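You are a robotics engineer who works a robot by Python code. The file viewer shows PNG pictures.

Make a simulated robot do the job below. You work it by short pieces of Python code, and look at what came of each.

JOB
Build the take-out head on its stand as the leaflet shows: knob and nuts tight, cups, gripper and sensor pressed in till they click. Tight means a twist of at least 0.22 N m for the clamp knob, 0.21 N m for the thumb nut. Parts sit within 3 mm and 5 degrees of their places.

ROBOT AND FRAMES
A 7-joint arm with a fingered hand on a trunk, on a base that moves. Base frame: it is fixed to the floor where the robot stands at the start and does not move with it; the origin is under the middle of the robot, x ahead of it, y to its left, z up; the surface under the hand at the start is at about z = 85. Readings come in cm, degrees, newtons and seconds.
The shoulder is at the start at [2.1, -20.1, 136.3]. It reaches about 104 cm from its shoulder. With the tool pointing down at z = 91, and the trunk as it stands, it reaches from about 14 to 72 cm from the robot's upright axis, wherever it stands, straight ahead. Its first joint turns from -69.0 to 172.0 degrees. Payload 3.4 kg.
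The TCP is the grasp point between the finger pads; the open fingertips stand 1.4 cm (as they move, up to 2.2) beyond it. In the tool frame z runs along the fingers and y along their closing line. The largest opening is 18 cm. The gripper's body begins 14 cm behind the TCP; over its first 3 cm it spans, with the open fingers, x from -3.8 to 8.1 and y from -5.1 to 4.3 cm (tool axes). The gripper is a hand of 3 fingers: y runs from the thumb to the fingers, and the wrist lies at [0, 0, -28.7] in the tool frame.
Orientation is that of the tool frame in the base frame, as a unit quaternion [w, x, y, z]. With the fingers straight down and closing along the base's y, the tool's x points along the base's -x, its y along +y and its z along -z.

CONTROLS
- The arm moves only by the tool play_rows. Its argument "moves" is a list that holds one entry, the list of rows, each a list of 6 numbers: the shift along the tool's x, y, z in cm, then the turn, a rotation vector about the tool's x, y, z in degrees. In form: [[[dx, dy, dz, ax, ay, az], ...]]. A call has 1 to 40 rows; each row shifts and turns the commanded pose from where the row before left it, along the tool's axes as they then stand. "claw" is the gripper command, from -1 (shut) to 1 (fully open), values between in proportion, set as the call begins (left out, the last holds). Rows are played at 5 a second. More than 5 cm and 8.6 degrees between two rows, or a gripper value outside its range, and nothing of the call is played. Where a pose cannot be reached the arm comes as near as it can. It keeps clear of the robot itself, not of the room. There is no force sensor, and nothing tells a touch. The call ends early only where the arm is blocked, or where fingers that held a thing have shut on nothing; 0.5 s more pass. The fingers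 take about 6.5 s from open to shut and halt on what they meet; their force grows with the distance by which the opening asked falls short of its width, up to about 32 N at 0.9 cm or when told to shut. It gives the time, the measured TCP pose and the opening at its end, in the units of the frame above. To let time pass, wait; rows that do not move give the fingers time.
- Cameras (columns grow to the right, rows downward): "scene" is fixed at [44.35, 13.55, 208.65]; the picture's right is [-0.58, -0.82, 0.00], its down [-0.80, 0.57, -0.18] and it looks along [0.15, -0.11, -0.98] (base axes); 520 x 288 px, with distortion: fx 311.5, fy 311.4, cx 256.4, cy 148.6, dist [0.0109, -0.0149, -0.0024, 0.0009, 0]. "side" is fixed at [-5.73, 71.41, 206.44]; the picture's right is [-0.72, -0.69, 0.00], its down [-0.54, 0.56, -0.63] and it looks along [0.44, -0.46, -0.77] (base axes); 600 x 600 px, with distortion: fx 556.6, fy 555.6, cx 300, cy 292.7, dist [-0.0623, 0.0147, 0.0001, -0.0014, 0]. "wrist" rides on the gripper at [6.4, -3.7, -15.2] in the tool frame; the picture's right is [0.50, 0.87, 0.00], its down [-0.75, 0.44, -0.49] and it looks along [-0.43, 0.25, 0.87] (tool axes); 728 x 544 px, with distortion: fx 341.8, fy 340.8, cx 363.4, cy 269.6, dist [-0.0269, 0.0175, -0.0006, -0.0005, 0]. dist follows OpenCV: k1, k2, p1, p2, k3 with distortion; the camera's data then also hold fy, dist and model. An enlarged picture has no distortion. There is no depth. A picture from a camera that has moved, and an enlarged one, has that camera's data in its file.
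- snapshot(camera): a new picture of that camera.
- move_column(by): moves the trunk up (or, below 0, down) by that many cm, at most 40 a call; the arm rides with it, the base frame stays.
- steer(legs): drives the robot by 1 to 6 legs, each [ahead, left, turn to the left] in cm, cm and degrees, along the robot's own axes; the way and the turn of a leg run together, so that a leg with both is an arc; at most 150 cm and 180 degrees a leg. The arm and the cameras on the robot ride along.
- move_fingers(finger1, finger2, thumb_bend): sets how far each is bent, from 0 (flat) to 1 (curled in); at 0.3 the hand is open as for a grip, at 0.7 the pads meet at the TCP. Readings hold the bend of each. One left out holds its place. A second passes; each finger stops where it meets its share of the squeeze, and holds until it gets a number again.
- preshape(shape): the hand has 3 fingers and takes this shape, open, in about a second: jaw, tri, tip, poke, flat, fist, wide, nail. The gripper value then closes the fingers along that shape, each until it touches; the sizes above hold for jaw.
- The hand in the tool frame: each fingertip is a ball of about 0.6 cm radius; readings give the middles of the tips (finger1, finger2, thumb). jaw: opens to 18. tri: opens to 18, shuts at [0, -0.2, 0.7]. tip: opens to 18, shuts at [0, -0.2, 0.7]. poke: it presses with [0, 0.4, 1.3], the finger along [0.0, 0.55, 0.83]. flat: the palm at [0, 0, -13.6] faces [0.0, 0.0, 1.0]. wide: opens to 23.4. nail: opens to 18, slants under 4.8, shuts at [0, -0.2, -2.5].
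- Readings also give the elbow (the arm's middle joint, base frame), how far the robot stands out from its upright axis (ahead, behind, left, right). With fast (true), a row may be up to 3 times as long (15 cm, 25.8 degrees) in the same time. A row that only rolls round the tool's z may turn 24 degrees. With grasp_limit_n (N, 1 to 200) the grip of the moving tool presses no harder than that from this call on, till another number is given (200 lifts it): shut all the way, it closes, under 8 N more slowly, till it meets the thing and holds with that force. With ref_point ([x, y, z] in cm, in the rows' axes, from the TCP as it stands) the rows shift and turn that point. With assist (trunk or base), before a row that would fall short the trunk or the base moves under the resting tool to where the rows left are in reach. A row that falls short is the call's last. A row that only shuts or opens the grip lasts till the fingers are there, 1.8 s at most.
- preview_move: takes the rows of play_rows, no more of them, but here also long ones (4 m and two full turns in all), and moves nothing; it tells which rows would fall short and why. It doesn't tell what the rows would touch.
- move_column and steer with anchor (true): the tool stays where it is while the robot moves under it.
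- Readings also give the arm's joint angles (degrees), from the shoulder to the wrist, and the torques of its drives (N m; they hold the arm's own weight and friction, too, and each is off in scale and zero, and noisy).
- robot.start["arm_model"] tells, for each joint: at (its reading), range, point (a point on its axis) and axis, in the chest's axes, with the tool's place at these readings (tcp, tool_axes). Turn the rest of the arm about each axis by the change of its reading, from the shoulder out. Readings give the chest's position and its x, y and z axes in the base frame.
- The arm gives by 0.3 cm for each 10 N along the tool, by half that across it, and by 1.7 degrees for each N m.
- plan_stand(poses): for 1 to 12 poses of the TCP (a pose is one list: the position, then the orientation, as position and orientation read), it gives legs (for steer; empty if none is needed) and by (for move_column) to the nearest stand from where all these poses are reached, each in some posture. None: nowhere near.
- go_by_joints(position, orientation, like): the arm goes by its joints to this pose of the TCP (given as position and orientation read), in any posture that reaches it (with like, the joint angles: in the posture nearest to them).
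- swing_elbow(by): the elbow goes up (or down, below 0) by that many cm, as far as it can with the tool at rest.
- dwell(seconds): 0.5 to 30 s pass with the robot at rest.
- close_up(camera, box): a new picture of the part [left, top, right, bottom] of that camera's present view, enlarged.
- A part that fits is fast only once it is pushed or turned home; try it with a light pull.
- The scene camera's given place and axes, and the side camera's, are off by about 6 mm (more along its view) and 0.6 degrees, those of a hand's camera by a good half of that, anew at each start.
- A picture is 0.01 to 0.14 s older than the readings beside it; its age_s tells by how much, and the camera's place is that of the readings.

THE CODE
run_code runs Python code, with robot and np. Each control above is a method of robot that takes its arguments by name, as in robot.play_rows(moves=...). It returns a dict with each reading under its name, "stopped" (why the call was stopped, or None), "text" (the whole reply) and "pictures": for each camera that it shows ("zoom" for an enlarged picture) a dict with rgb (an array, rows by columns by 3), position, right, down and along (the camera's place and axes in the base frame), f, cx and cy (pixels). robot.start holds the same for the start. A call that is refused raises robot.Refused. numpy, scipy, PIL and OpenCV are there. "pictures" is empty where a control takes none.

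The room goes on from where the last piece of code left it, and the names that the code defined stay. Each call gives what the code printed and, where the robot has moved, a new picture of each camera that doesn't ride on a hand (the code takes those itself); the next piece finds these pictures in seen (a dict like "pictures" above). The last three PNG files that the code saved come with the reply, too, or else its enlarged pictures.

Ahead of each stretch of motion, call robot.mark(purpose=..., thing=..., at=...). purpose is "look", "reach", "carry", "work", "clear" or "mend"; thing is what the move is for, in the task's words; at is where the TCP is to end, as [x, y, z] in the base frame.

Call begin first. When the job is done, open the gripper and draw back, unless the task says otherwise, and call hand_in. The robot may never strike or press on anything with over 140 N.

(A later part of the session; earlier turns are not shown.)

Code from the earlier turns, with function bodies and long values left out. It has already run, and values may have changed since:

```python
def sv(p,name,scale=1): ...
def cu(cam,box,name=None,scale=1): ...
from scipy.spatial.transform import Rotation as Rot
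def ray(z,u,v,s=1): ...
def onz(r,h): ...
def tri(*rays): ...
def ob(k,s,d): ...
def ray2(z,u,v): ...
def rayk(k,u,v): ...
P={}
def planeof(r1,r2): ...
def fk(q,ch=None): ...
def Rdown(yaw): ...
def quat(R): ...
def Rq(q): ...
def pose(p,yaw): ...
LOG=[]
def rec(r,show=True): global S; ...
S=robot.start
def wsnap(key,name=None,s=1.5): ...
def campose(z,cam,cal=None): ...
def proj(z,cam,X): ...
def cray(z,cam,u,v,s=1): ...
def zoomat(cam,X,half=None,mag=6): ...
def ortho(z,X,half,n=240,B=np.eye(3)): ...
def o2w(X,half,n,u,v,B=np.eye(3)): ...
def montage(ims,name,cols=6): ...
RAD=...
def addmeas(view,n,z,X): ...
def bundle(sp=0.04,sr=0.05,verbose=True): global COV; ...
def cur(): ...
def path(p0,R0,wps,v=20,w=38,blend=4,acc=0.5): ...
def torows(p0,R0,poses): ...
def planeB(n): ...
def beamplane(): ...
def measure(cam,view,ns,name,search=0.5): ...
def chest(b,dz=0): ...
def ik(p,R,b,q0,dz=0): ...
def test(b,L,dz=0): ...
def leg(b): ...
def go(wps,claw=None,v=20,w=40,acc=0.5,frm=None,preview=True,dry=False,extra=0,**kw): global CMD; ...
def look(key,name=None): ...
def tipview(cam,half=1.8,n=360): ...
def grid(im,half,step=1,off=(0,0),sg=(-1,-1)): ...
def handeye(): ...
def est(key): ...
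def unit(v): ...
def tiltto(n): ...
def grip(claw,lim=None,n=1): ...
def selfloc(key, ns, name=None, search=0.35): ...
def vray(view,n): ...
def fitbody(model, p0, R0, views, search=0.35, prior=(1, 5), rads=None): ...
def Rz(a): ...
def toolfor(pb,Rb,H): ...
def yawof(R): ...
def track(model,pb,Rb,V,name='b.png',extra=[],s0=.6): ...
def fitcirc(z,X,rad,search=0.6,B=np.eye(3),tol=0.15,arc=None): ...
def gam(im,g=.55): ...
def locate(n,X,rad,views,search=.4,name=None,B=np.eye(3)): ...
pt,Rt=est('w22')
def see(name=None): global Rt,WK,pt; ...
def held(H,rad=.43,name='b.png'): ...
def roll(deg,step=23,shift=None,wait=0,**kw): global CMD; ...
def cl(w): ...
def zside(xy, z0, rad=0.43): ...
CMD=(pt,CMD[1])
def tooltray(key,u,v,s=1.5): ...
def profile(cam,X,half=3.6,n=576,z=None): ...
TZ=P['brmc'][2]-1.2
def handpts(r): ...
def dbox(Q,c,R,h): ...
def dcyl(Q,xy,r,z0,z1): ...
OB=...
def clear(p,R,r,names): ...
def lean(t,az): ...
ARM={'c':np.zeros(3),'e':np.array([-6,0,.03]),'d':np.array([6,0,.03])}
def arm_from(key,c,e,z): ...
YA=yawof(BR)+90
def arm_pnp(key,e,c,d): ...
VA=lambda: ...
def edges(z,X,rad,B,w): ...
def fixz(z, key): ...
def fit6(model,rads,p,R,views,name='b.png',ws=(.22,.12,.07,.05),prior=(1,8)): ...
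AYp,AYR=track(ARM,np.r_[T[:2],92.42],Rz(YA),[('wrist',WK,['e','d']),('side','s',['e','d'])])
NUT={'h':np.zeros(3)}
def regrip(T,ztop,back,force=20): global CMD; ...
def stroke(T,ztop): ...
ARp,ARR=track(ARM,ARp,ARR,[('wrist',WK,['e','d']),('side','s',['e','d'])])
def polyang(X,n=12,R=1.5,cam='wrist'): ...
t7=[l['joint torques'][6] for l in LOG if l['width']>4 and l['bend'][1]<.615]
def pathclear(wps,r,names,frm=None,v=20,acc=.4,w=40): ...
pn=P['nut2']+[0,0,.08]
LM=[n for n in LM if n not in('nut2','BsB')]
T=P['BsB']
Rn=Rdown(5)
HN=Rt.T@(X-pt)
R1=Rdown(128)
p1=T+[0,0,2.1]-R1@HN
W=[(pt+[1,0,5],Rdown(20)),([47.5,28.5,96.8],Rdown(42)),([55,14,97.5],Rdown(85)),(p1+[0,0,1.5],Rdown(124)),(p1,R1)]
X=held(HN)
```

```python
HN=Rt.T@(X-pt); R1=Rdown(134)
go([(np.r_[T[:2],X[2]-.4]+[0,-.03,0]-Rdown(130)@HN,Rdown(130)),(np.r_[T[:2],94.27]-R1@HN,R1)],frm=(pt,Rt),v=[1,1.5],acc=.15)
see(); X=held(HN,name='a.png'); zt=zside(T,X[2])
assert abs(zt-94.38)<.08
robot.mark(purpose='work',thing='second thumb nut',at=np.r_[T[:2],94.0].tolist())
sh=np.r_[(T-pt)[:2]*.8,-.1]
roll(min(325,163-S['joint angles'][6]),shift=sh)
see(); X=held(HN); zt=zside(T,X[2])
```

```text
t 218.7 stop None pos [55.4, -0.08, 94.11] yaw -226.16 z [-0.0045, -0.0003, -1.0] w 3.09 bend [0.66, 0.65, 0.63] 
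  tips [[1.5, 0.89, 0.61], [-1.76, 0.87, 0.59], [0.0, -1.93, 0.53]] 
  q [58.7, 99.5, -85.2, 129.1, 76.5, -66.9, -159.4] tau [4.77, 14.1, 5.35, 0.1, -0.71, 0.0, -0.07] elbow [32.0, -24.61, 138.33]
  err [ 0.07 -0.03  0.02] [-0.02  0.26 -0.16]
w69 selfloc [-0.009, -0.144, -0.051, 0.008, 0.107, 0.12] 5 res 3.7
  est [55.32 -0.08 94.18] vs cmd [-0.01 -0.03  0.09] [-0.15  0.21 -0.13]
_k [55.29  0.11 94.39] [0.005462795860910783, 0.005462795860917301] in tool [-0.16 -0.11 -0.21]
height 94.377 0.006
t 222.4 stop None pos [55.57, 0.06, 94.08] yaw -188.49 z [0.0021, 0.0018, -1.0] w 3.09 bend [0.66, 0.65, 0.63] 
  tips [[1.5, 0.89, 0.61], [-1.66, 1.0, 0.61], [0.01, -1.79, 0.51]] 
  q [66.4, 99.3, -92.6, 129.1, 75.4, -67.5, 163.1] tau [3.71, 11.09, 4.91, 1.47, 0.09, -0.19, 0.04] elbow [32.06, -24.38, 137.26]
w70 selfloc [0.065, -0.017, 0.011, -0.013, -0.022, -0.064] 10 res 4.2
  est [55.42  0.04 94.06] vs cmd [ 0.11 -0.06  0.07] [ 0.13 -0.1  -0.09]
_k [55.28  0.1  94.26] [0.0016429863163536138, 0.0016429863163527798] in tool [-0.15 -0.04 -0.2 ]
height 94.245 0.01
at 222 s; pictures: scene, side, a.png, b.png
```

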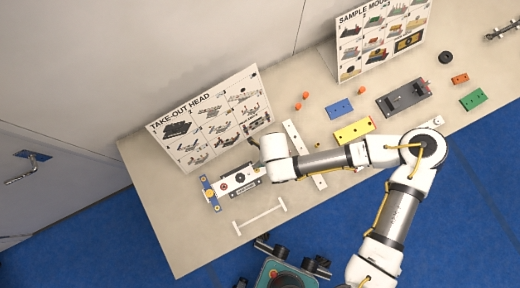

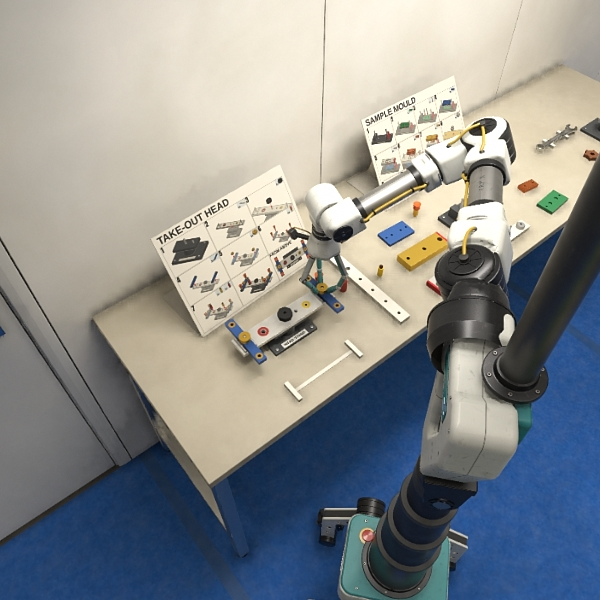

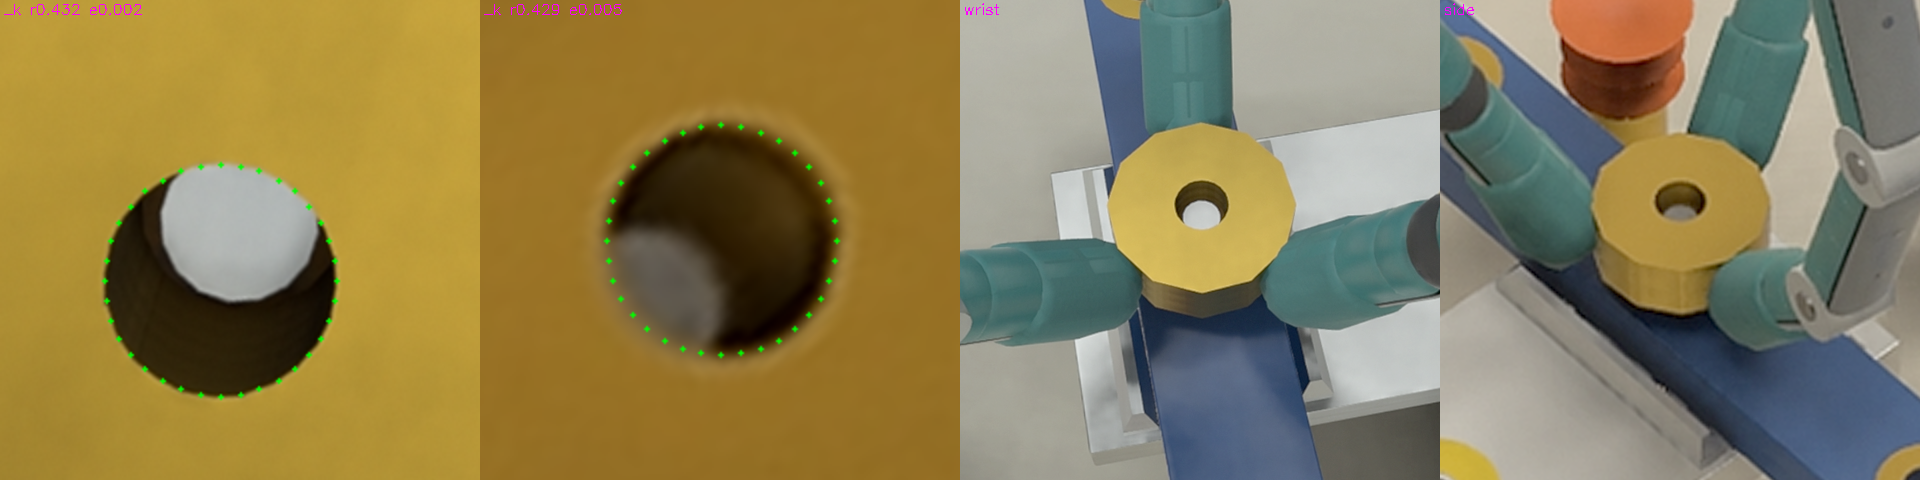

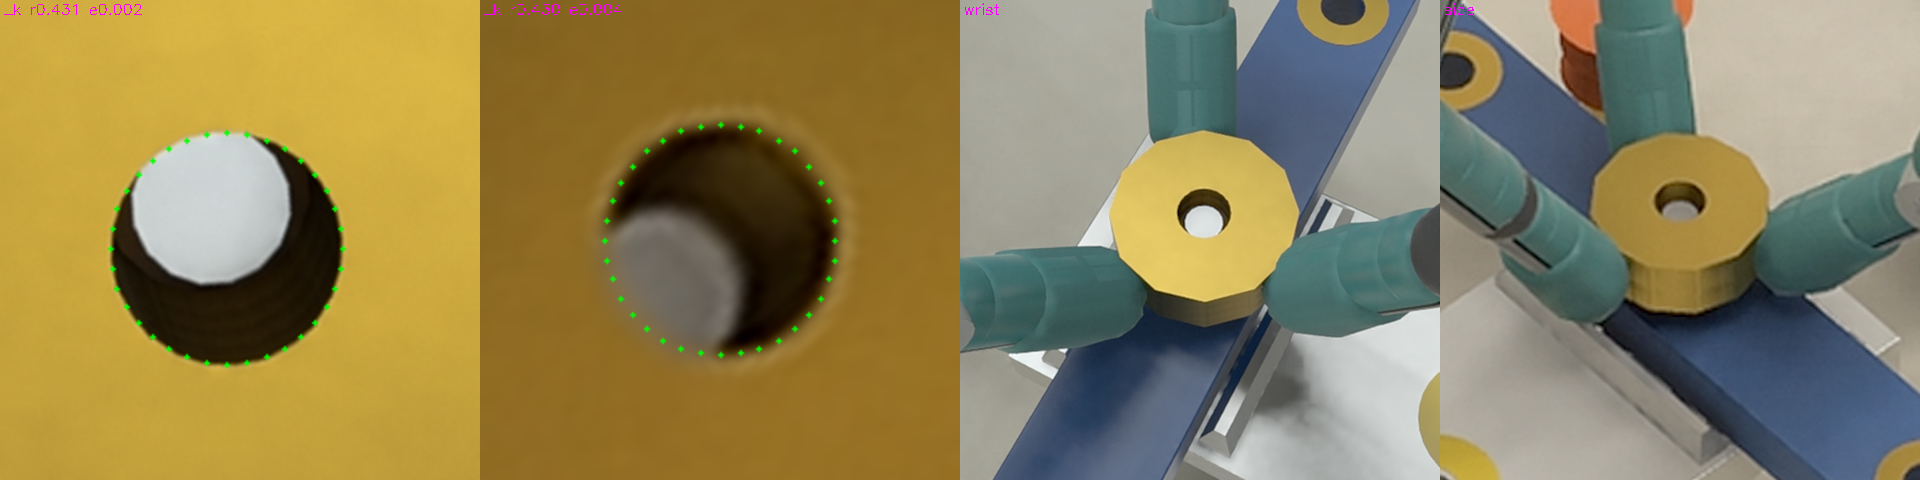

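```python
T=np.r_[55.29,.1,T[2]]
def regrip(T,ztop,back,force=20,flats=False):
    global CMD
    grip(cl(4.2),n=2); see(); CMD=(pt,CMD[1])
    back=min(back,S['joint angles'][6]+163)
    if flats:
        a=polyang(np.r_[T[:2],ztop]); y=yawof(Rt)-180+back; back-=(y-(a+15))%30
    roll(-back,shift=np.r_[T[:2],ztop+.04]-pt); grip(cl(1.6),force,n=3); return back
def stroke(T,ztop):
    b=regrip(T,ztop,325); a=min(325,163-S['joint angles'][6]); roll(a,shift=[0,0,-.05]); print('turned',a); return a
tot=322.4+stroke(T,94.26); assert S['joint torques'][6]<.2 and S['width']>2.3
tot+=stroke(T,94.15)
see(); X=held(Rt.T@(np.r_[T[:2],94.04]-pt)); print(tot)
```

```text
t 224.1 stop None pos [55.39, 0.04, 93.99] yaw -188.49 z [0.0001, 0.002, -1.0] w 4.31 bend [0.61, 0.61, 0.6] 
  tips [[2.45, 1.38, 0.65], [-2.29, 1.43, 0.72], [0.03, -2.73, 0.67]] 
  q [66.3, 99.3, -92.7, 129.1, 75.4, -67.4, 163.0] tau [5.92, 11.12, 5.95, 0.45, -0.85, 0.03, -0.02] elbow [32.06, -24.38, 137.26]
w71 selfloc [-0.014, -0.031, -0.006, 0.023, -0.055, -0.023] 9 res 3.5
  est [55.3   0.04 93.96] vs cmd [-0.02 -0.06 -0.03] [ 0.16  0.02 -0.  ]
t 227.6 stop None pos [55.37, 0.03, 94.31] yaw -223.54 z [-0.0048, -0.0067, -1.0] w 4.3 bend [0.61, 0.61, 0.6] 
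  tips [[2.45, 1.38, 0.65], [-2.29, 1.43, 0.72], [0.03, -2.73, 0.67]] 
  q [56.5, 99.5, -82.8, 129.7, 76.6, -67.2, -161.2] tau [5.13, 16.0, 6.04, 0.64, -0.87, 0.09, -0.04] elbow [32.53, -24.26, 138.05]
t 229.2 stop None pos [55.38, 0.12, 94.12] yaw -223.79 z [-0.0059, -0.0041, -1.0] w 2.92 bend [0.65, 0.65, 0.63] 
  tips [[1.6, 1.05, 0.58], [-1.55, 0.93, 0.58], [0.04, -1.78, 0.54]] 
  q [56.5, 99.4, -82.8, 129.5, 76.7, -67.2, -161.0] tau [6.83, 15.66, 6.6, -0.09, -1.51, 0.02, -0.06] elbow [32.53, -24.14, 138.33]
t 232.7 stop None pos [55.31, 0.15, 94.23] yaw -187.45 z [-0.0064, -0.0056, -1.0] w 2.94 bend [0.65, 0.65, 0.63] 
  tips [[1.47, 0.98, 0.63], [-1.52, 0.8, 0.61], [0.04, -1.78, 0.54]] 
  q [65.0, 99.1, -90.9, 129.4, 75.7, -68.3, 162.4] tau [7.27, 10.98, 7.58, 1.42, -1.31, 0.32, 0.08] elbow [32.45, -24.37, 137.15]
turned 324.0
t 234.1 stop None pos [55.36, 0.23, 94.24] yaw -187.11 z [-0.0022, -0.0039, -1.0] w 4.08 bend [0.61, 0.61, 0.61] 
  tips [[2.42, 1.28, 0.71], [-2.28, 1.22, 0.72], [0.06, -2.64, 0.73]] 
  q [65.1, 99.2, -90.8, 129.5, 75.9, -68.4, 162.2] tau [5.54, 12.48, 5.93, 0.5, -0.82, 0.0, -0.01] elbow [32.45, -24.37, 137.15]
w72 selfloc [0.013, 0.06, -0.073, -0.066, 0.008, -0.04] 9 res 3.3
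  est [55.25  0.16 94.33] vs cmd [-0.04  0.06  0.08] [-0.22  0.19  0.16]
t 237.7 stop None pos [55.41, 0.13, 94.1] yaw -222.20 z [-0.0052, -0.0023, -1.0] w 4.08 bend [0.61, 0.61, 0.61] 
  tips [[2.42, 1.28, 0.71], [-2.42, 1.32, 0.67], [0.06, -2.64, 0.73]] 
  q [57.6, 99.2, -84.2, 129.1, 76.5, -67.0, -162.8] tau [5.39, 15.32, 5.98, 0.26, -0.76, 0.09, -0.02] elbow [32.39, -24.14, 138.16]
t 239.4 stop None pos [55.43, 0.17, 94.06] yaw -222.45 z [-0.0059, -0.0041, -1.0] w 2.73 bend [0.65, 0.65, 0.64] 
  tips [[1.64, 1.08, 0.69], [-1.52, 0.89, 0.75], [-0.09, -1.73, 0.56]] 
  q [57.6, 99.2, -84.1, 129.2, 76.4, -67.0, -162.6] tau [6.62, 16.37, 6.34, 1.05, -0.73, -0.12, -0.02] elbow [32.39, -24.14, 138.16]
t 243.0 stop None pos [55.34, 0.09, 94.02] yaw -187.45 z [-0.0043, -0.0037, -1.0] w 2.73 bend [0.65, 0.65, 0.64] 
  tips [[1.44, 0.85, 0.56], [-1.5, 0.84, 0.71], [-0.02, -1.68, 0.58]] 
  q [65.0, 99.0, -91.2, 129.1, 75.7, -68.1, 162.4] tau [7.46, 11.69, 7.75, 0.4, -1.81, 0.24, 0.1] elbow [32.62, -24.39, 137.38]
turned 325
w73 selfloc [0.089, -0.037, 0.022, -0.029, 0.051, -0.062] 10 res 3.6
  est [55.31  0.09 94.05] vs cmd [ 0.02 -0.01 -0.09] [-0.25  0.24 -0.12]
_k [55.28  0.1  94.04] [0.0005924509553863654, 0.0005924509553774266] in tool [-0.03 -0.01  0.01]
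971.4
at 243 s; pictures: scene, side, b.png
```

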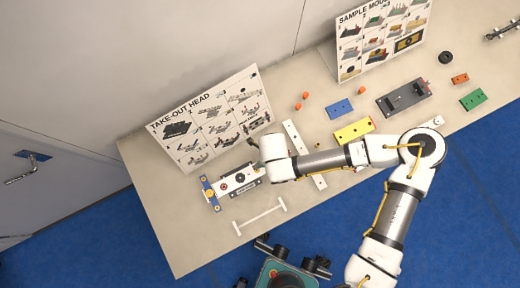

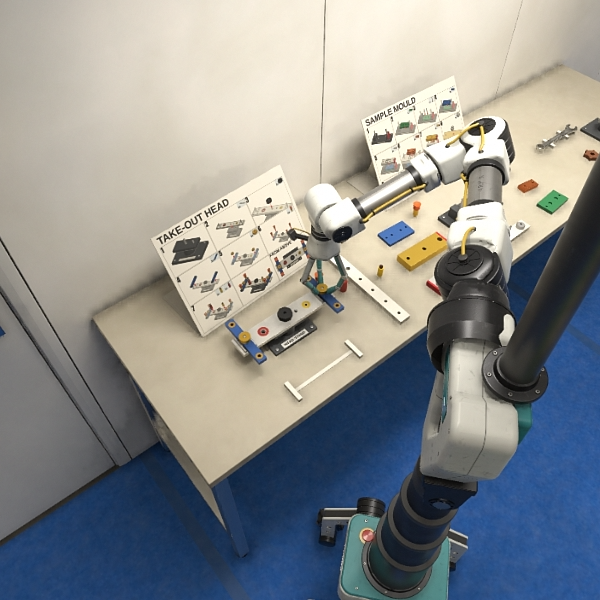

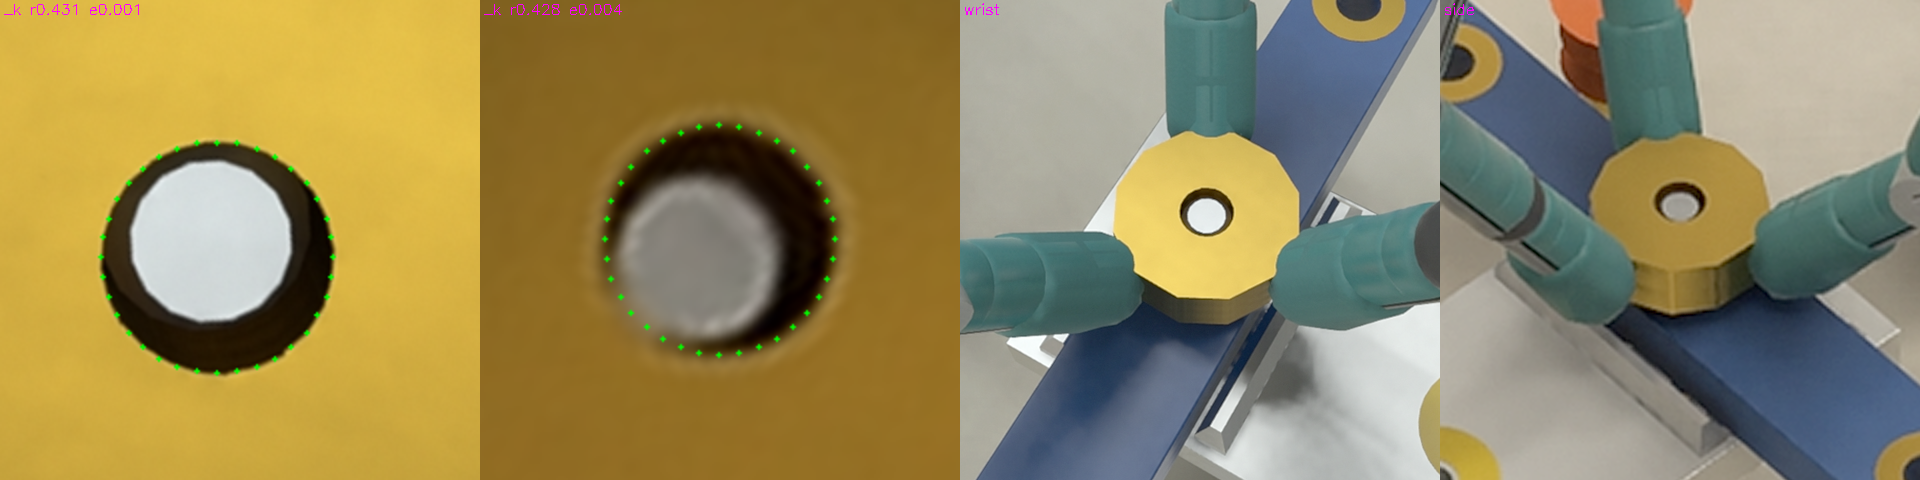

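```python
regrip(T,94.02,325,200,flats=True)
a0=None; see(); a0=polyang(np.r_[T[:2],94.04]); y0=yawof(Rt)
roll(150,step=19)
see(); X=held(Rt.T@(np.r_[T[:2],93.99]-pt)); a1=polyang(X); print('lag',((a1-a0)-(yawof(Rt)-y0)+10)%30-10)
```

```text
t 245.1 stop None pos [55.39, 0.08, 94.16] yaw -187.45 z [-0.0023, -0.0039, -1.0] w 4.26 bend [0.61, 0.61, 0.6] 
  tips [[2.44, 1.4, 0.68], [-2.42, 1.26, 0.79], [0.05, -2.73, 0.75]] 
  q [65.1, 99.0, -91.0, 129.1, 75.8, -68.2, 162.2] tau [4.94, 11.11, 5.95, 0.43, -0.73, 0.06, -0.07] elbow [32.62, -24.39, 137.38]
w74 selfloc [0.032, 0.023, -0.004, -0.021, -0.064, 0.026] 9 res 3.6
  est [55.37  0.09 94.17] vs cmd [ 0.08 -0.01  0.03] [-0.25  0.19 -0.03]
corner angle (np.float32(76.28772), np.float64(5.0)) 40.704636
t 248.5 stop None pos [55.34, -0.0, 93.92] yaw -250.21 z [0.0021, -0.0039, -1.0] w 4.26 bend [0.61, 0.61, 0.6] 
  tips [[2.44, 1.4, 0.68], [-2.42, 1.26, 0.79], [0.05, -2.73, 0.75]] 
  q [58.5, 99.2, -85.7, 129.4, 75.3, -66.5, -134.4] tau [5.18, 14.12, 6.01, 0.7, -0.97, 0.03, -0.06] elbow [32.49, -24.32, 137.96]
t 250.3 stop None pos [55.28, 0.15, 93.78] yaw -250.21 z [0.0021, -0.0039, -1.0] w 2.77 bend [0.65, 0.65, 0.64] 
  tips [[1.46, 0.96, 0.75], [-1.57, 0.89, 0.55], [0.02, -1.69, 0.5]] 
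  q [58.4, 99.2, -85.8, 129.4, 75.3, -66.5, -134.3] tau [6.96, 16.96, 6.9, 1.04, -0.72, -0.39, -0.03] elbow [32.77, -24.15, 138.14]
w75 selfloc [-0.006, -0.06, -0.072, 0.008, 0.049, 0.088] 10 res 3.9
  est [55.28  0.11 93.81] vs cmd [-0.01  0.01 -0.25] [-0.34 -0.02 -0.25]
corner angle (np.float32(58.652763), np.float64(5.0)) 32.36161
t 252.5 stop None pos [55.29, 0.11, 93.75] yaw -40.13 z [0.0005, -0.0044, -1.0] w 2.73 bend [0.65, 0.66, 0.64] 
  tips [[1.62, 0.88, 0.7], [-1.4, 1.03, 0.55], [0.02, -1.69, 0.5]] 
  q [61.9, 99.2, -88.7, 129.6, 75.1, -67.3, 15.6] tau [7.54, 13.88, 7.67, 1.21, -1.27, 0.15, 0.17] elbow [32.36, -24.09, 137.7]
w76 selfloc [-0.101, -0.073, 0.008, 0.131, 0.1, 0.009] 6 res 9.0
  est [55.3   0.05 93.82] vs cmd [ 0.01 -0.05 -0.24] [-0.17  0.06 -0.11]
_k [55.26  0.09 93.96] [0.01149422170646097, 0.0114942217064526] in tool [ 0.05  0.   -0.14]
corner angle (np.float32(53.58903), np.float64(10.5)) 28.327488
lag 5.357979460308854
at 253 s; pictures: scene, side, b.png
```

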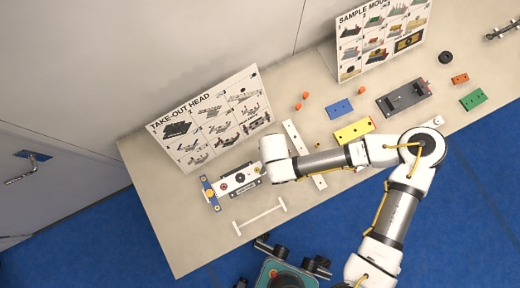

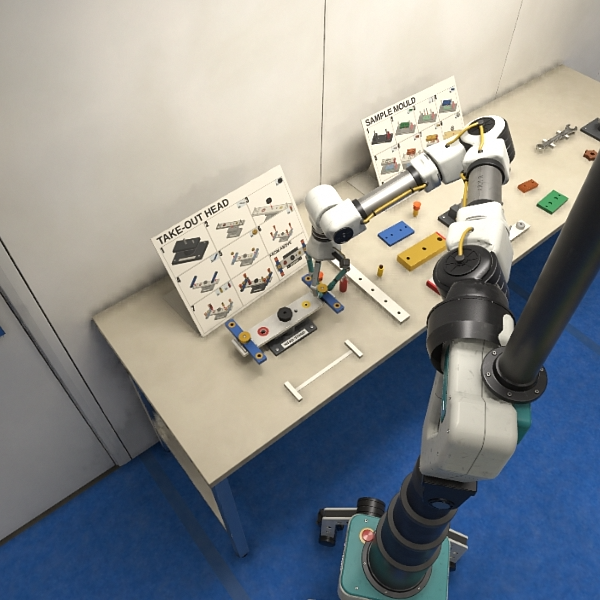

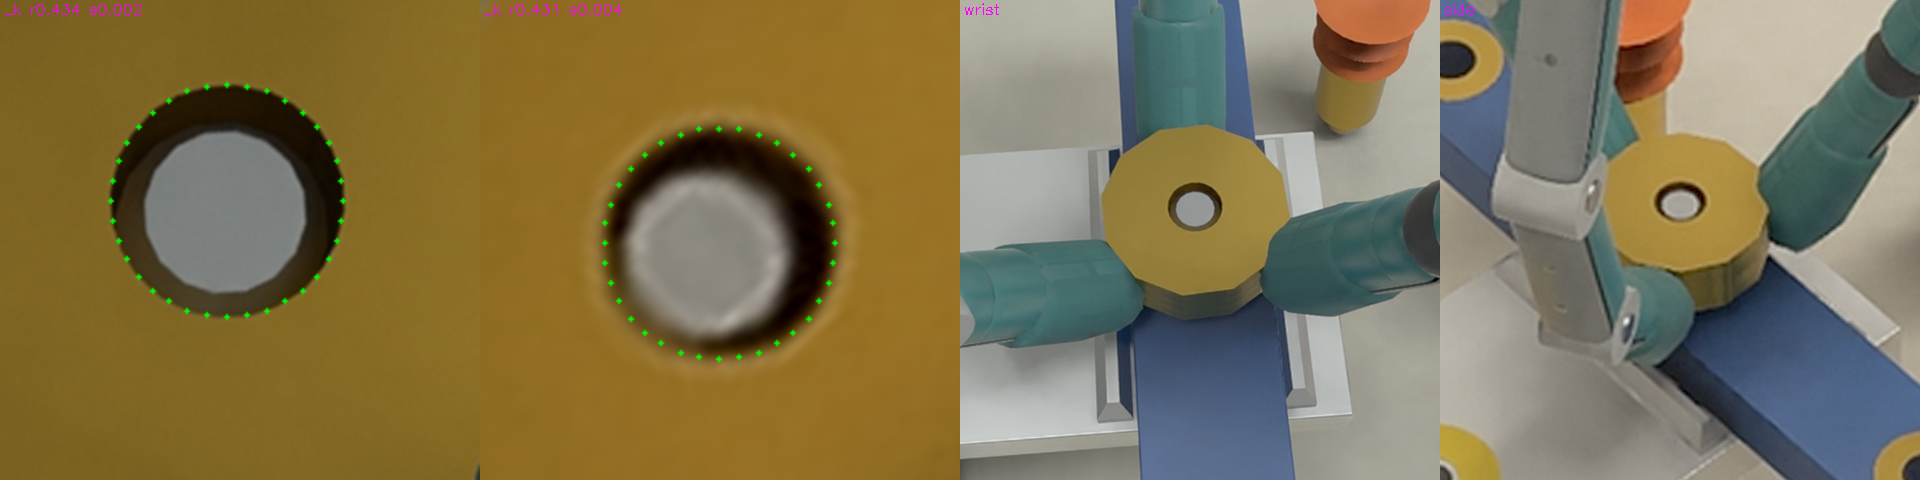

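```python
def defl():
    t=np.array(S['fingertips']); return t[0]@[.5,-.866,0],t[1]@[.5,.866,0]
for a in (20,10,8):
    r=roll(a,step=7); see(); a1=polyang(np.r_[T[:2],93.97]); print('lag',((a1-a0)-(yawof(Rt)-y0)+5)%30-5,'defl',np.round(defl(),2))
    if r['joint torques'][6]>0.36 or max(defl())>.5 or S['width']<2.3: break
X=held(Rt.T@(np.r_[T[:2],93.97]-pt))
```

```text
t 254.0 stop None pos [55.28, 0.11, 93.76] yaw -59.84 z [0.0025, -0.0037, -1.0] w 2.73 bend [0.65, 0.66, 0.64] 
  tips [[1.62, 0.88, 0.7], [-1.4, 1.03, 0.55], [-0.04, -1.7, 0.61]] 
  q [61.4, 99.3, -88.2, 129.6, 75.2, -67.0, 35.3] tau [8.04, 14.57, 7.88, 1.2, -1.37, 0.35, 0.36] elbow [32.42, -24.35, 137.45]
w77 selfloc [-0.043, -0.002, -0.069, 0.126, -0.022, -0.005] 10 res 9.5
  est [55.3   0.06 93.84] vs cmd [ 0.01 -0.04 -0.22] [-0.04 -0.04  0.14]
corner angle (np.float32(58.65766), np.float64(21.75)) 33.81026
lag 6.365893018632448 defl [0.05 0.19]
t 254.8 stop None pos [55.36, -0.05, 93.97] yaw -69.54 z [-0.0011, -0.0016, -1.0] w 2.73 bend [0.65, 0.66, 0.64] 
  tips [[1.62, 0.88, 0.7], [-1.4, 1.03, 0.55], [-0.04, -1.7, 0.61]] 
  q [61.2, 99.4, -88.0, 129.6, 75.5, -66.9, 44.8] tau [8.3, 15.95, 8.38, 1.04, -1.22, 0.08, 0.49] elbow [32.24, -24.28, 137.73]
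w78 selfloc [-0.044, 0.029, 0.013, 0.073, -0.028, -0.014] 10 res 10.3
  est [55.28  0.04 93.86] vs cmd [-0.01 -0.06 -0.2 ] [0.12 0.11 0.34]
corner angle (np.float32(53.616516), np.float64(13.5)) 30.775436
lag 7.916156651774116 defl [0.05 0.19]
_k [55.29  0.06 93.9 ] [0.0132462973150074, 0.013246297315021052] in tool [ 0.01  0.02 -0.04]
at 255 s; pictures: scene, side, b.png
```

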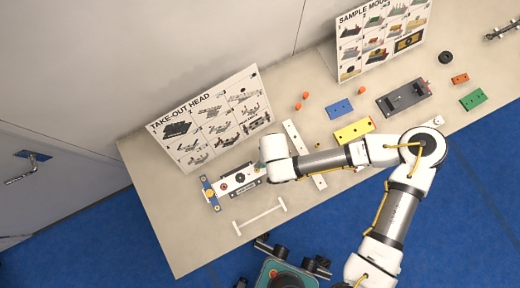

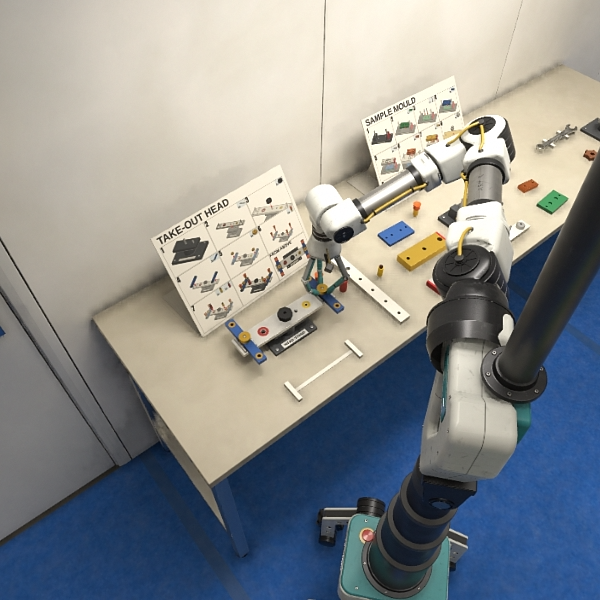

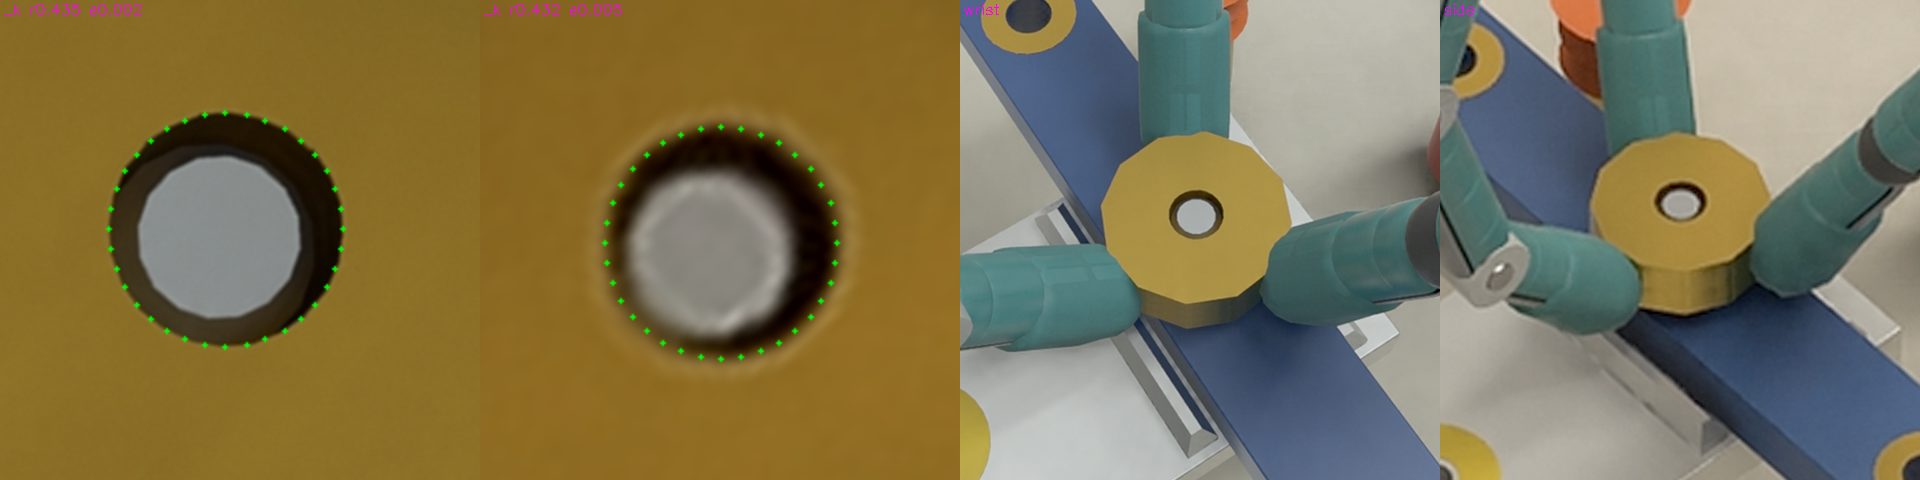

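```python
robot.mark(purpose='clear',thing='second thumb nut',at=(pt+[0,0,3]).tolist())
LM=[n for n in LM if n not in('Ye','Yd')]
grip(cl(4.0),n=3); see()
AYp,AYR=track(ARM,AYp,Rz(YA),[('wrist',WK,['e','d']),('side','s',['e','d'])],name='a.png')
ARp,ARR=track(ARM,ARp,Rz(YA),[('scene','c',['e','d']),('side','s',['e','d'])],name='b.png')
for n,pp,RR in(('R',ARp,ARR),('Y',AYp,AYR)):
    for m in 'ed': P[n+m]=pp+RR@ARM[m]; print(n+m,P[n+m])
OB['armY']=lambda Q:dbox(Q,AYp-[0,0,.6],Rz(yawof(AYR)),np.array([7.5,1.2,.62]))
for n in('cup1','cup2','cup3','cup4'): locate('_c',P[n],1.255,[('side','s'),('scene','c'),('wrist',WK)],.3); print(P[n])
for t in(0,5,8,11):
    res=[]
    for y in range(0,30,2):
        for az in(range(260,361,15) if t else[0]):
            R=lean(t,az)@Rdown(y); p=np.r_[P['cup1'][:2],TZ+2.3]-R@[0,0,.7]
            res.append((min(min(clear(p+[0,0,dz],R,2.3,['beam','armY','nutY','grip']).values()) for dz in np.arange(0,7,.5)),y,az))
    print(t,max(res))
```

```text
t 257.3 stop None pos [55.27, 0.07, 93.98] yaw -70.05 z [-0.0028, -0.0005, -1.0] w 4.01 bend [0.61, 0.61, 0.61] 
  tips [[2.32, 1.32, 0.71], [-2.26, 1.32, 0.64], [0.02, -2.66, 0.8]] 
  q [61.3, 99.3, -87.8, 129.3, 75.9, -67.2, 45.1] tau [5.17, 12.6, 5.56, 0.28, -0.91, 0.06, 0.05] elbow [32.01, -24.36, 137.68]
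w79 selfloc [-0.102, -0.08, 0.037, 0.09, -0.011, -0.001] 8 res 3.8
  est [55.26  0.13 94.02] vs cmd [-0.03  0.03 -0.04] [-0.03  0.12 -0.12]
body shift [0.0, -0.0, -0.0, -0.0, -0.003, 0.001] res 0.3
pose [55.17  0.07 92.41] yaw -7.63 n [-0.0027, 0.0004, 1.0]
body shift [0.0, 0.0, 0.001, 0.0, 0.002, -0.003] res 0.3
pose [58.61 24.84 92.41] yaw -8.02 n [-0.0021, 0.0003, 1.0]
Re [52.66 25.68 92.43]
Rd [64.55 24.01 92.46]
Ye [49.22  0.87 92.42]
Yd [61.12 -0.73 92.46]
rejected c _c 1.2936799618893295 1
rejected w79 _c 1.2577832841309975 0.022917638220110732
rejected c _c 1.3107884873451165 1
rejected w79 _c 1.2557648576691203 0.024045210726908083
_c [60.96 -4.95 90.64] one view
[60.97 -4.96 90.64]
rejected s _c 1.2369227753001344 1
rejected s _c 1.2575434638607683 1
_c [ 67.69 -22.78  90.66] [0.0037755737153553942, 0.003775573715351148]
[ 67.71 -22.8   90.64]
rejected s _c 1.2833049075090057 1
rejected s _c 1.354992507052864 1
_c [ 69.84 -27.97  90.64] [0.0010088525255151446, 0.001008852525524827]
[ 69.83 -27.97  90.64]
rejected w79 _c 1.2558658531903366 1
rejected w79 _c 1.248251609295497 1
_c [ 58.57 -47.81  90.68] [0.003120713156882389, 0.0031207131568735244]
[ 58.6  -47.85  90.64]
0 (0.11, 14, 0)
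5 (0.3, 14, 320)
8 (0.44, 12, 275)
11 (0.51, 12, 290)
at 257 s; pictures: scene, side, a.png, b.png
```

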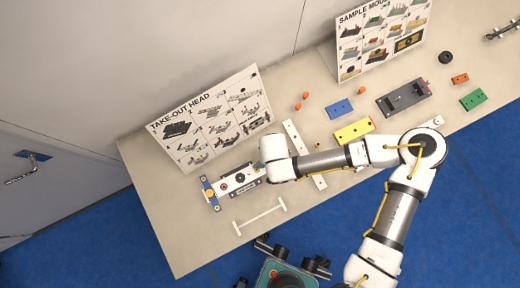

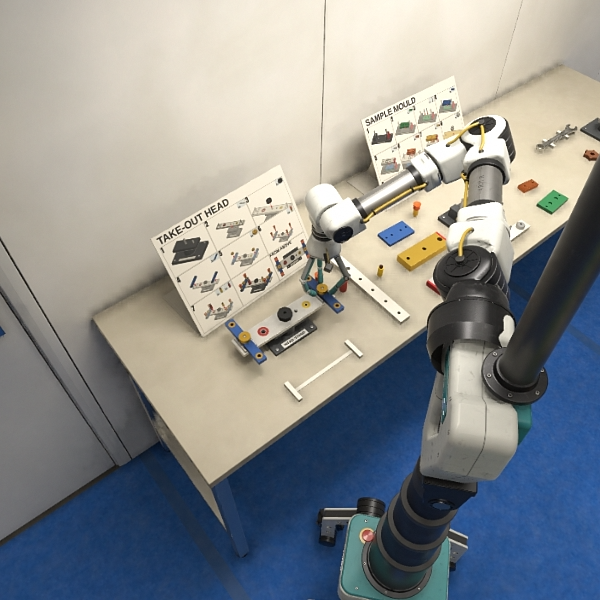

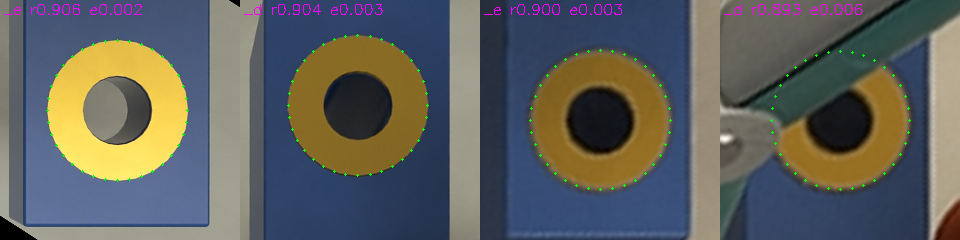

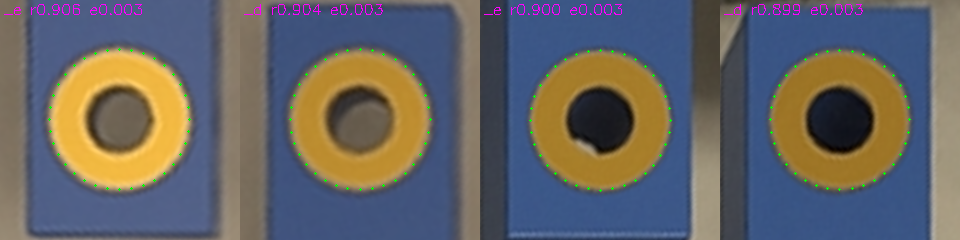

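```python
P['NY']=np.r_[55.28,.08,93.97];RAD['NY']=.43
LM+=['Ye','Yd']
Rc1=lean(8,280)@Rdown(12); pc=np.r_[P['cup1'][:2],TZ+2.3]-Rc1@[0,0,.7]
robot.mark(purpose='reach',thing='suction cup',at=pc.tolist())
W=[(pt+[0,0,2.3],Rdown(-55)),(pc+[0,0,8],lean(6,280)@Rdown(5)),(pc+[0,0,6.5],Rc1),(pc+[0,0,4.6],Rc1)]
pathclear(W,2.45,['beam','armY','nutY','grip','cup1'])
go(W,frm=(pt,Rt),v=[8,12,8,5],acc=.3,claw=cl(3.45))
see('a.png'); X,ims=locate('_c',P['cup1'],1.255,[('side','s'),('wrist',WK)],.3,name='b.png')
print([np.round(pt+Rt@t-P['cup1'],2) for t in S['fingertips']])
sv(zoomat('side',P['cup1']),'c.png',1.5)
```

```text
clear {'beam': 1.11, 'armY': 0.32, 'nutY': 0.22, 'cup1': 0.96}
t 260.5 stop None pos [61.23, -5.14, 92.6] yaw 12.00 z [-0.0223, 0.1361, -0.9904] w 3.39 bend [0.63, 0.62, 0.63] 
  tips [[1.95, 1.26, 0.65], [-2.12, 1.22, 0.68], [-0.03, -2.35, 0.7]] 
  q [61.2, 99.5, -86.8, 112.3, 91.2, -60.1, -59.0] tau [5.52, 14.33, 6.18, -0.21, -0.82, 0.09, 0.08] elbow [32.41, -24.45, 137.96]
  err [ 0.24 -0.08 -0.22] [-0.06 -0.1  -0.04]
w80 selfloc [0.158, 0.056, 0.165, 0.023, -0.021, -0.029] 6 res 2.7
  est [61.   -5.09 92.74] vs cmd [ 0.02 -0.03 -0.07] [-0.12 -0.18 -0.08]
_c [60.97 -4.96 90.63] [0.00392022448649894, 0.00392022448650204]
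[array([-2.15,  0.78,  1.62]), array([1.84, 1.58, 1.61]), array([ 0.53, -2.3 ,  1.09])]
at 260 s; pictures: scene, side, a.png, b.png, c.png
```

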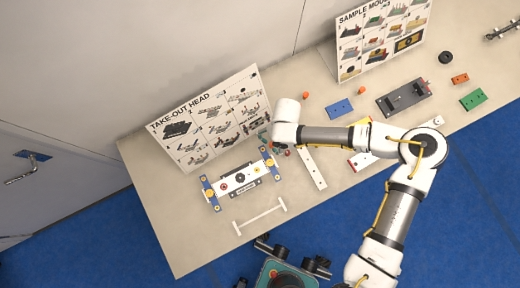

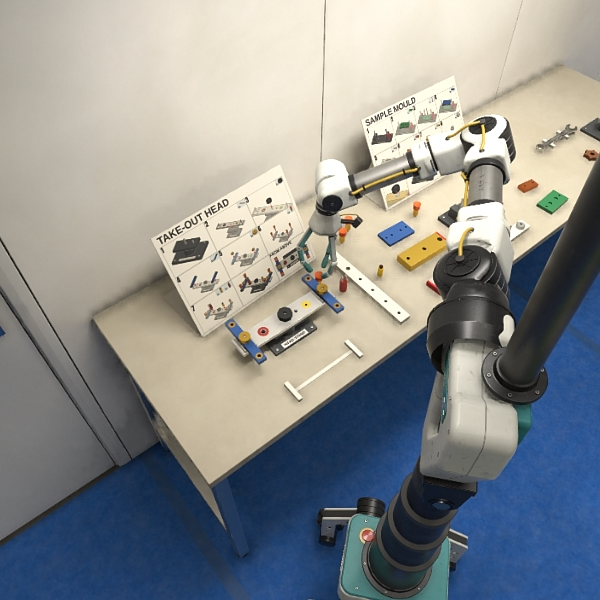

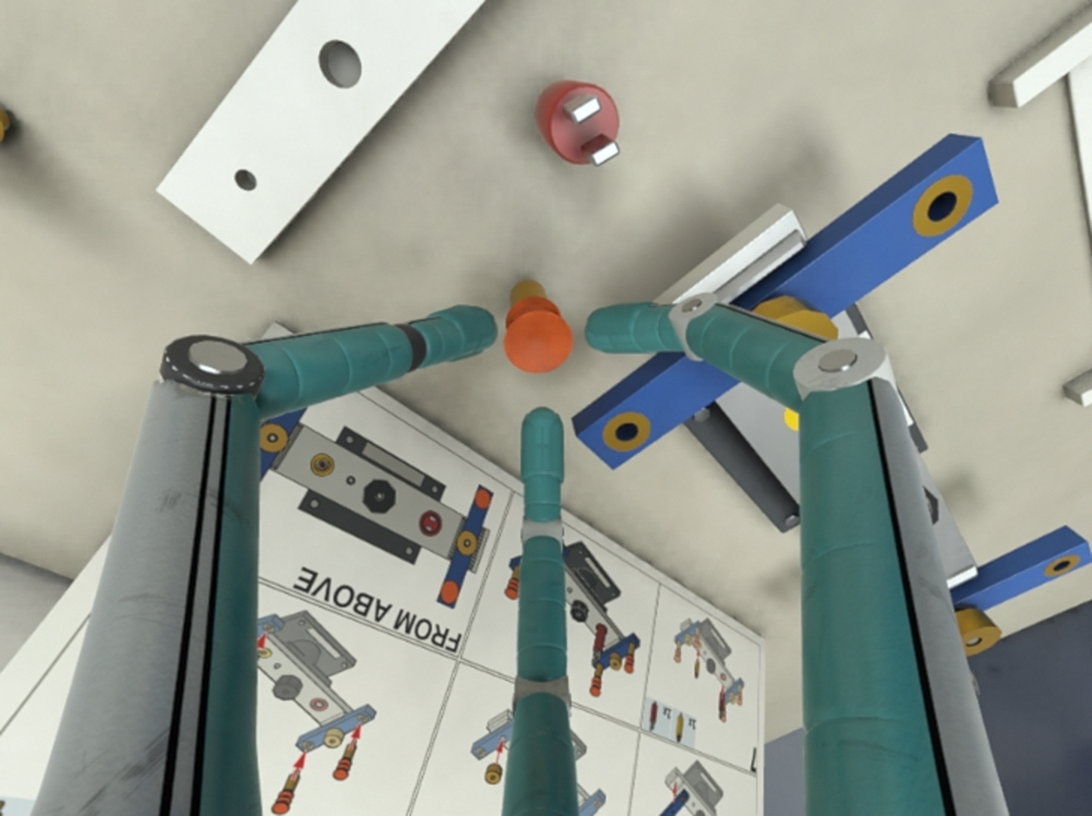

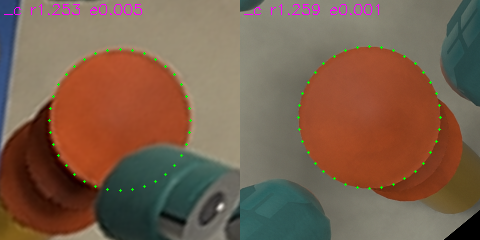

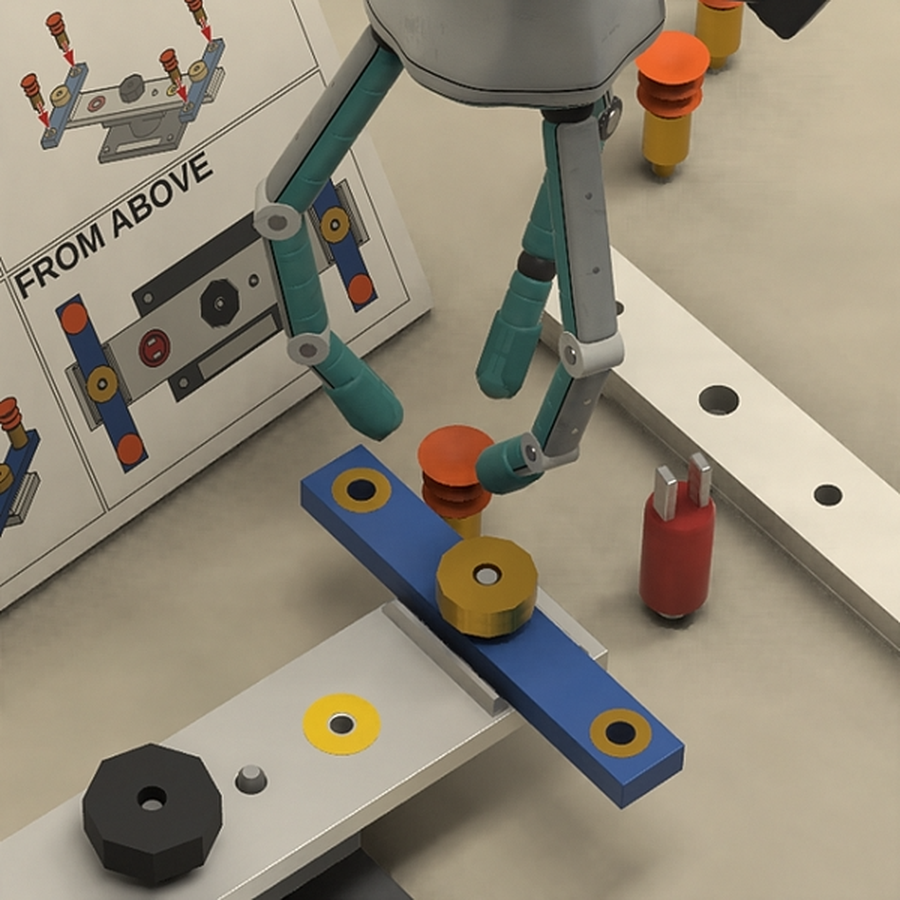

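```python
import inspect
see('a.png')
z=zoomat('side',P['cup1'],12); sv(z,'b.png',1.2)
z=zoomat('scene',P['cup1'],12); sv(z,'c.png',1.8)
print(S['text'])
```

```text
w81 selfloc [0.158, 0.056, 0.165, 0.022, -0.02, -0.029] 6 res 2.7
  est [61.01 -5.09 92.74] vs cmd [ 0.02 -0.03 -0.08] [-0.12 -0.18 -0.08]
time: 260.5
position: [61.23, -5.14, 92.6]
orientation: [-0.004, -0.104, 0.992, 0.069]
width: 3.39
shape: jaw
bend: [0.63, 0.62, 0.63]
fingertips: [[1.95, 1.26, 0.65], [-2.12, 1.22, 0.68], [-0.03, -2.35, 0.7]]
joint angles: [61.2, 99.5, -86.8, 112.3, 91.2, -60.1, -59.0]
joint torques: [5.52, 14.33, 6.18, -0.21, -0.82, 0.09, 0.08]
elbow: [32.41, -24.45, 137.96]
joints allow a turn about the tool's z of: [230.0, -110.0]
trunk travel left (down, up): [-46.7, 7.5]
robot x, y, heading: [1.84, 25.58, 31.8]
stands out: [41.0, 28.6, 26.1, 65.8]
chest position: [2.54, 24.92, 136.19]
chest axes: [[0.849, 0.5284, -0.004], [-0.5284, 0.849, 0.0066], [0.0069, -0.0034, 1.0]]
at 260 s; pictures: a.png, b.png, c.png
```

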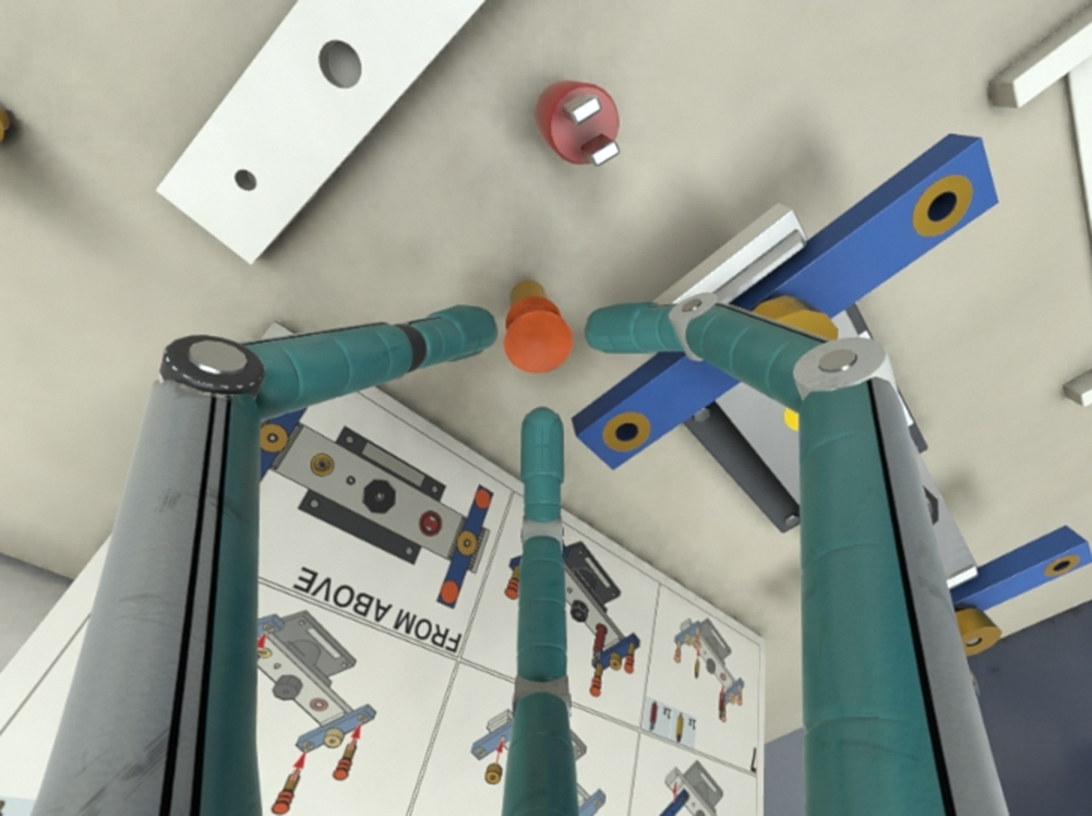

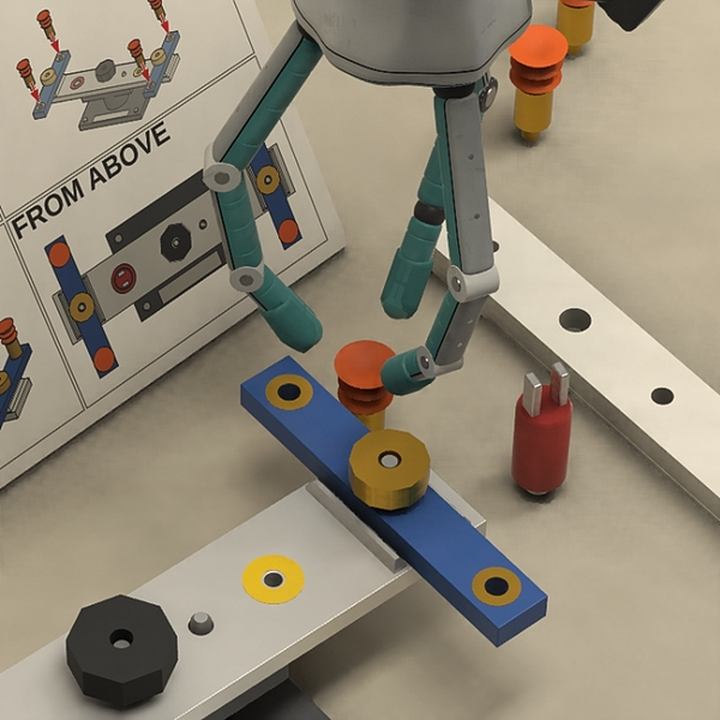

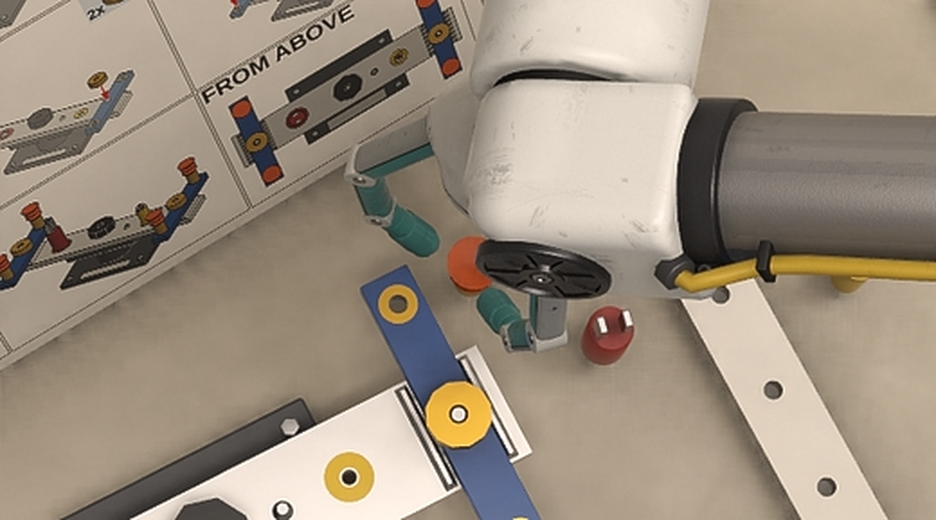

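```python
pathclear([(pc,Rc1)],2.3,list(OB),v=4)
robot.mark(purpose='reach',thing='suction cup',at=[float(x) for x in pc])
go([(pc,Rc1)],frm=(pt,Rt),v=4)
see('a.png')
z=zoomat('side',P['cup1'],8); sv(z,'b.png',1.2)
tips=np.array(S['fingertips'])@Rt.T+pt; print(tips, np.linalg.norm(tips[:,:2]-P['cup1'][:2],axis=1))
```

```text
clear {'beam': 0.45, 'sB': 2.87, 'armY': 0.47, 'nutY': 1.77, 'grip': 2.63, 'cup1': 0.35}
t 262.7 stop None pos [61.11, -5.14, 88.31] yaw 11.87 z [-0.0243, 0.1379, -0.9901] w 3.39 bend [0.63, 0.62, 0.63] 
  tips [[1.95, 1.26, 0.65], [-2.12, 1.22, 0.68], [-0.03, -2.35, 0.7]] 
  q [57.9, 96.2, -89.9, 109.2, 89.4, -54.2, -58.9] tau [6.25, 16.1, 6.04, -0.18, -0.78, 0.08, -0.06] elbow [33.87, -23.87, 137.04]
  err [ 0.12 -0.08  0.09] [ 0.05  0.03 -0.14]
w82 selfloc [-0.005, 0.008, 0.041, 0.039, -0.078, 0.038] 4 res 1.3
  est [60.94 -5.08 88.24] vs cmd [-0.04 -0.03  0.03] [-0.02 -0.02 -0.09]
[[58.76 -4.17 87.76]
 [62.75 -3.37 87.75]
 [61.44 -7.26 87.22]] [2.34 2.39 2.34]
at 263 s; pictures: scene, side, a.png, b.png
```

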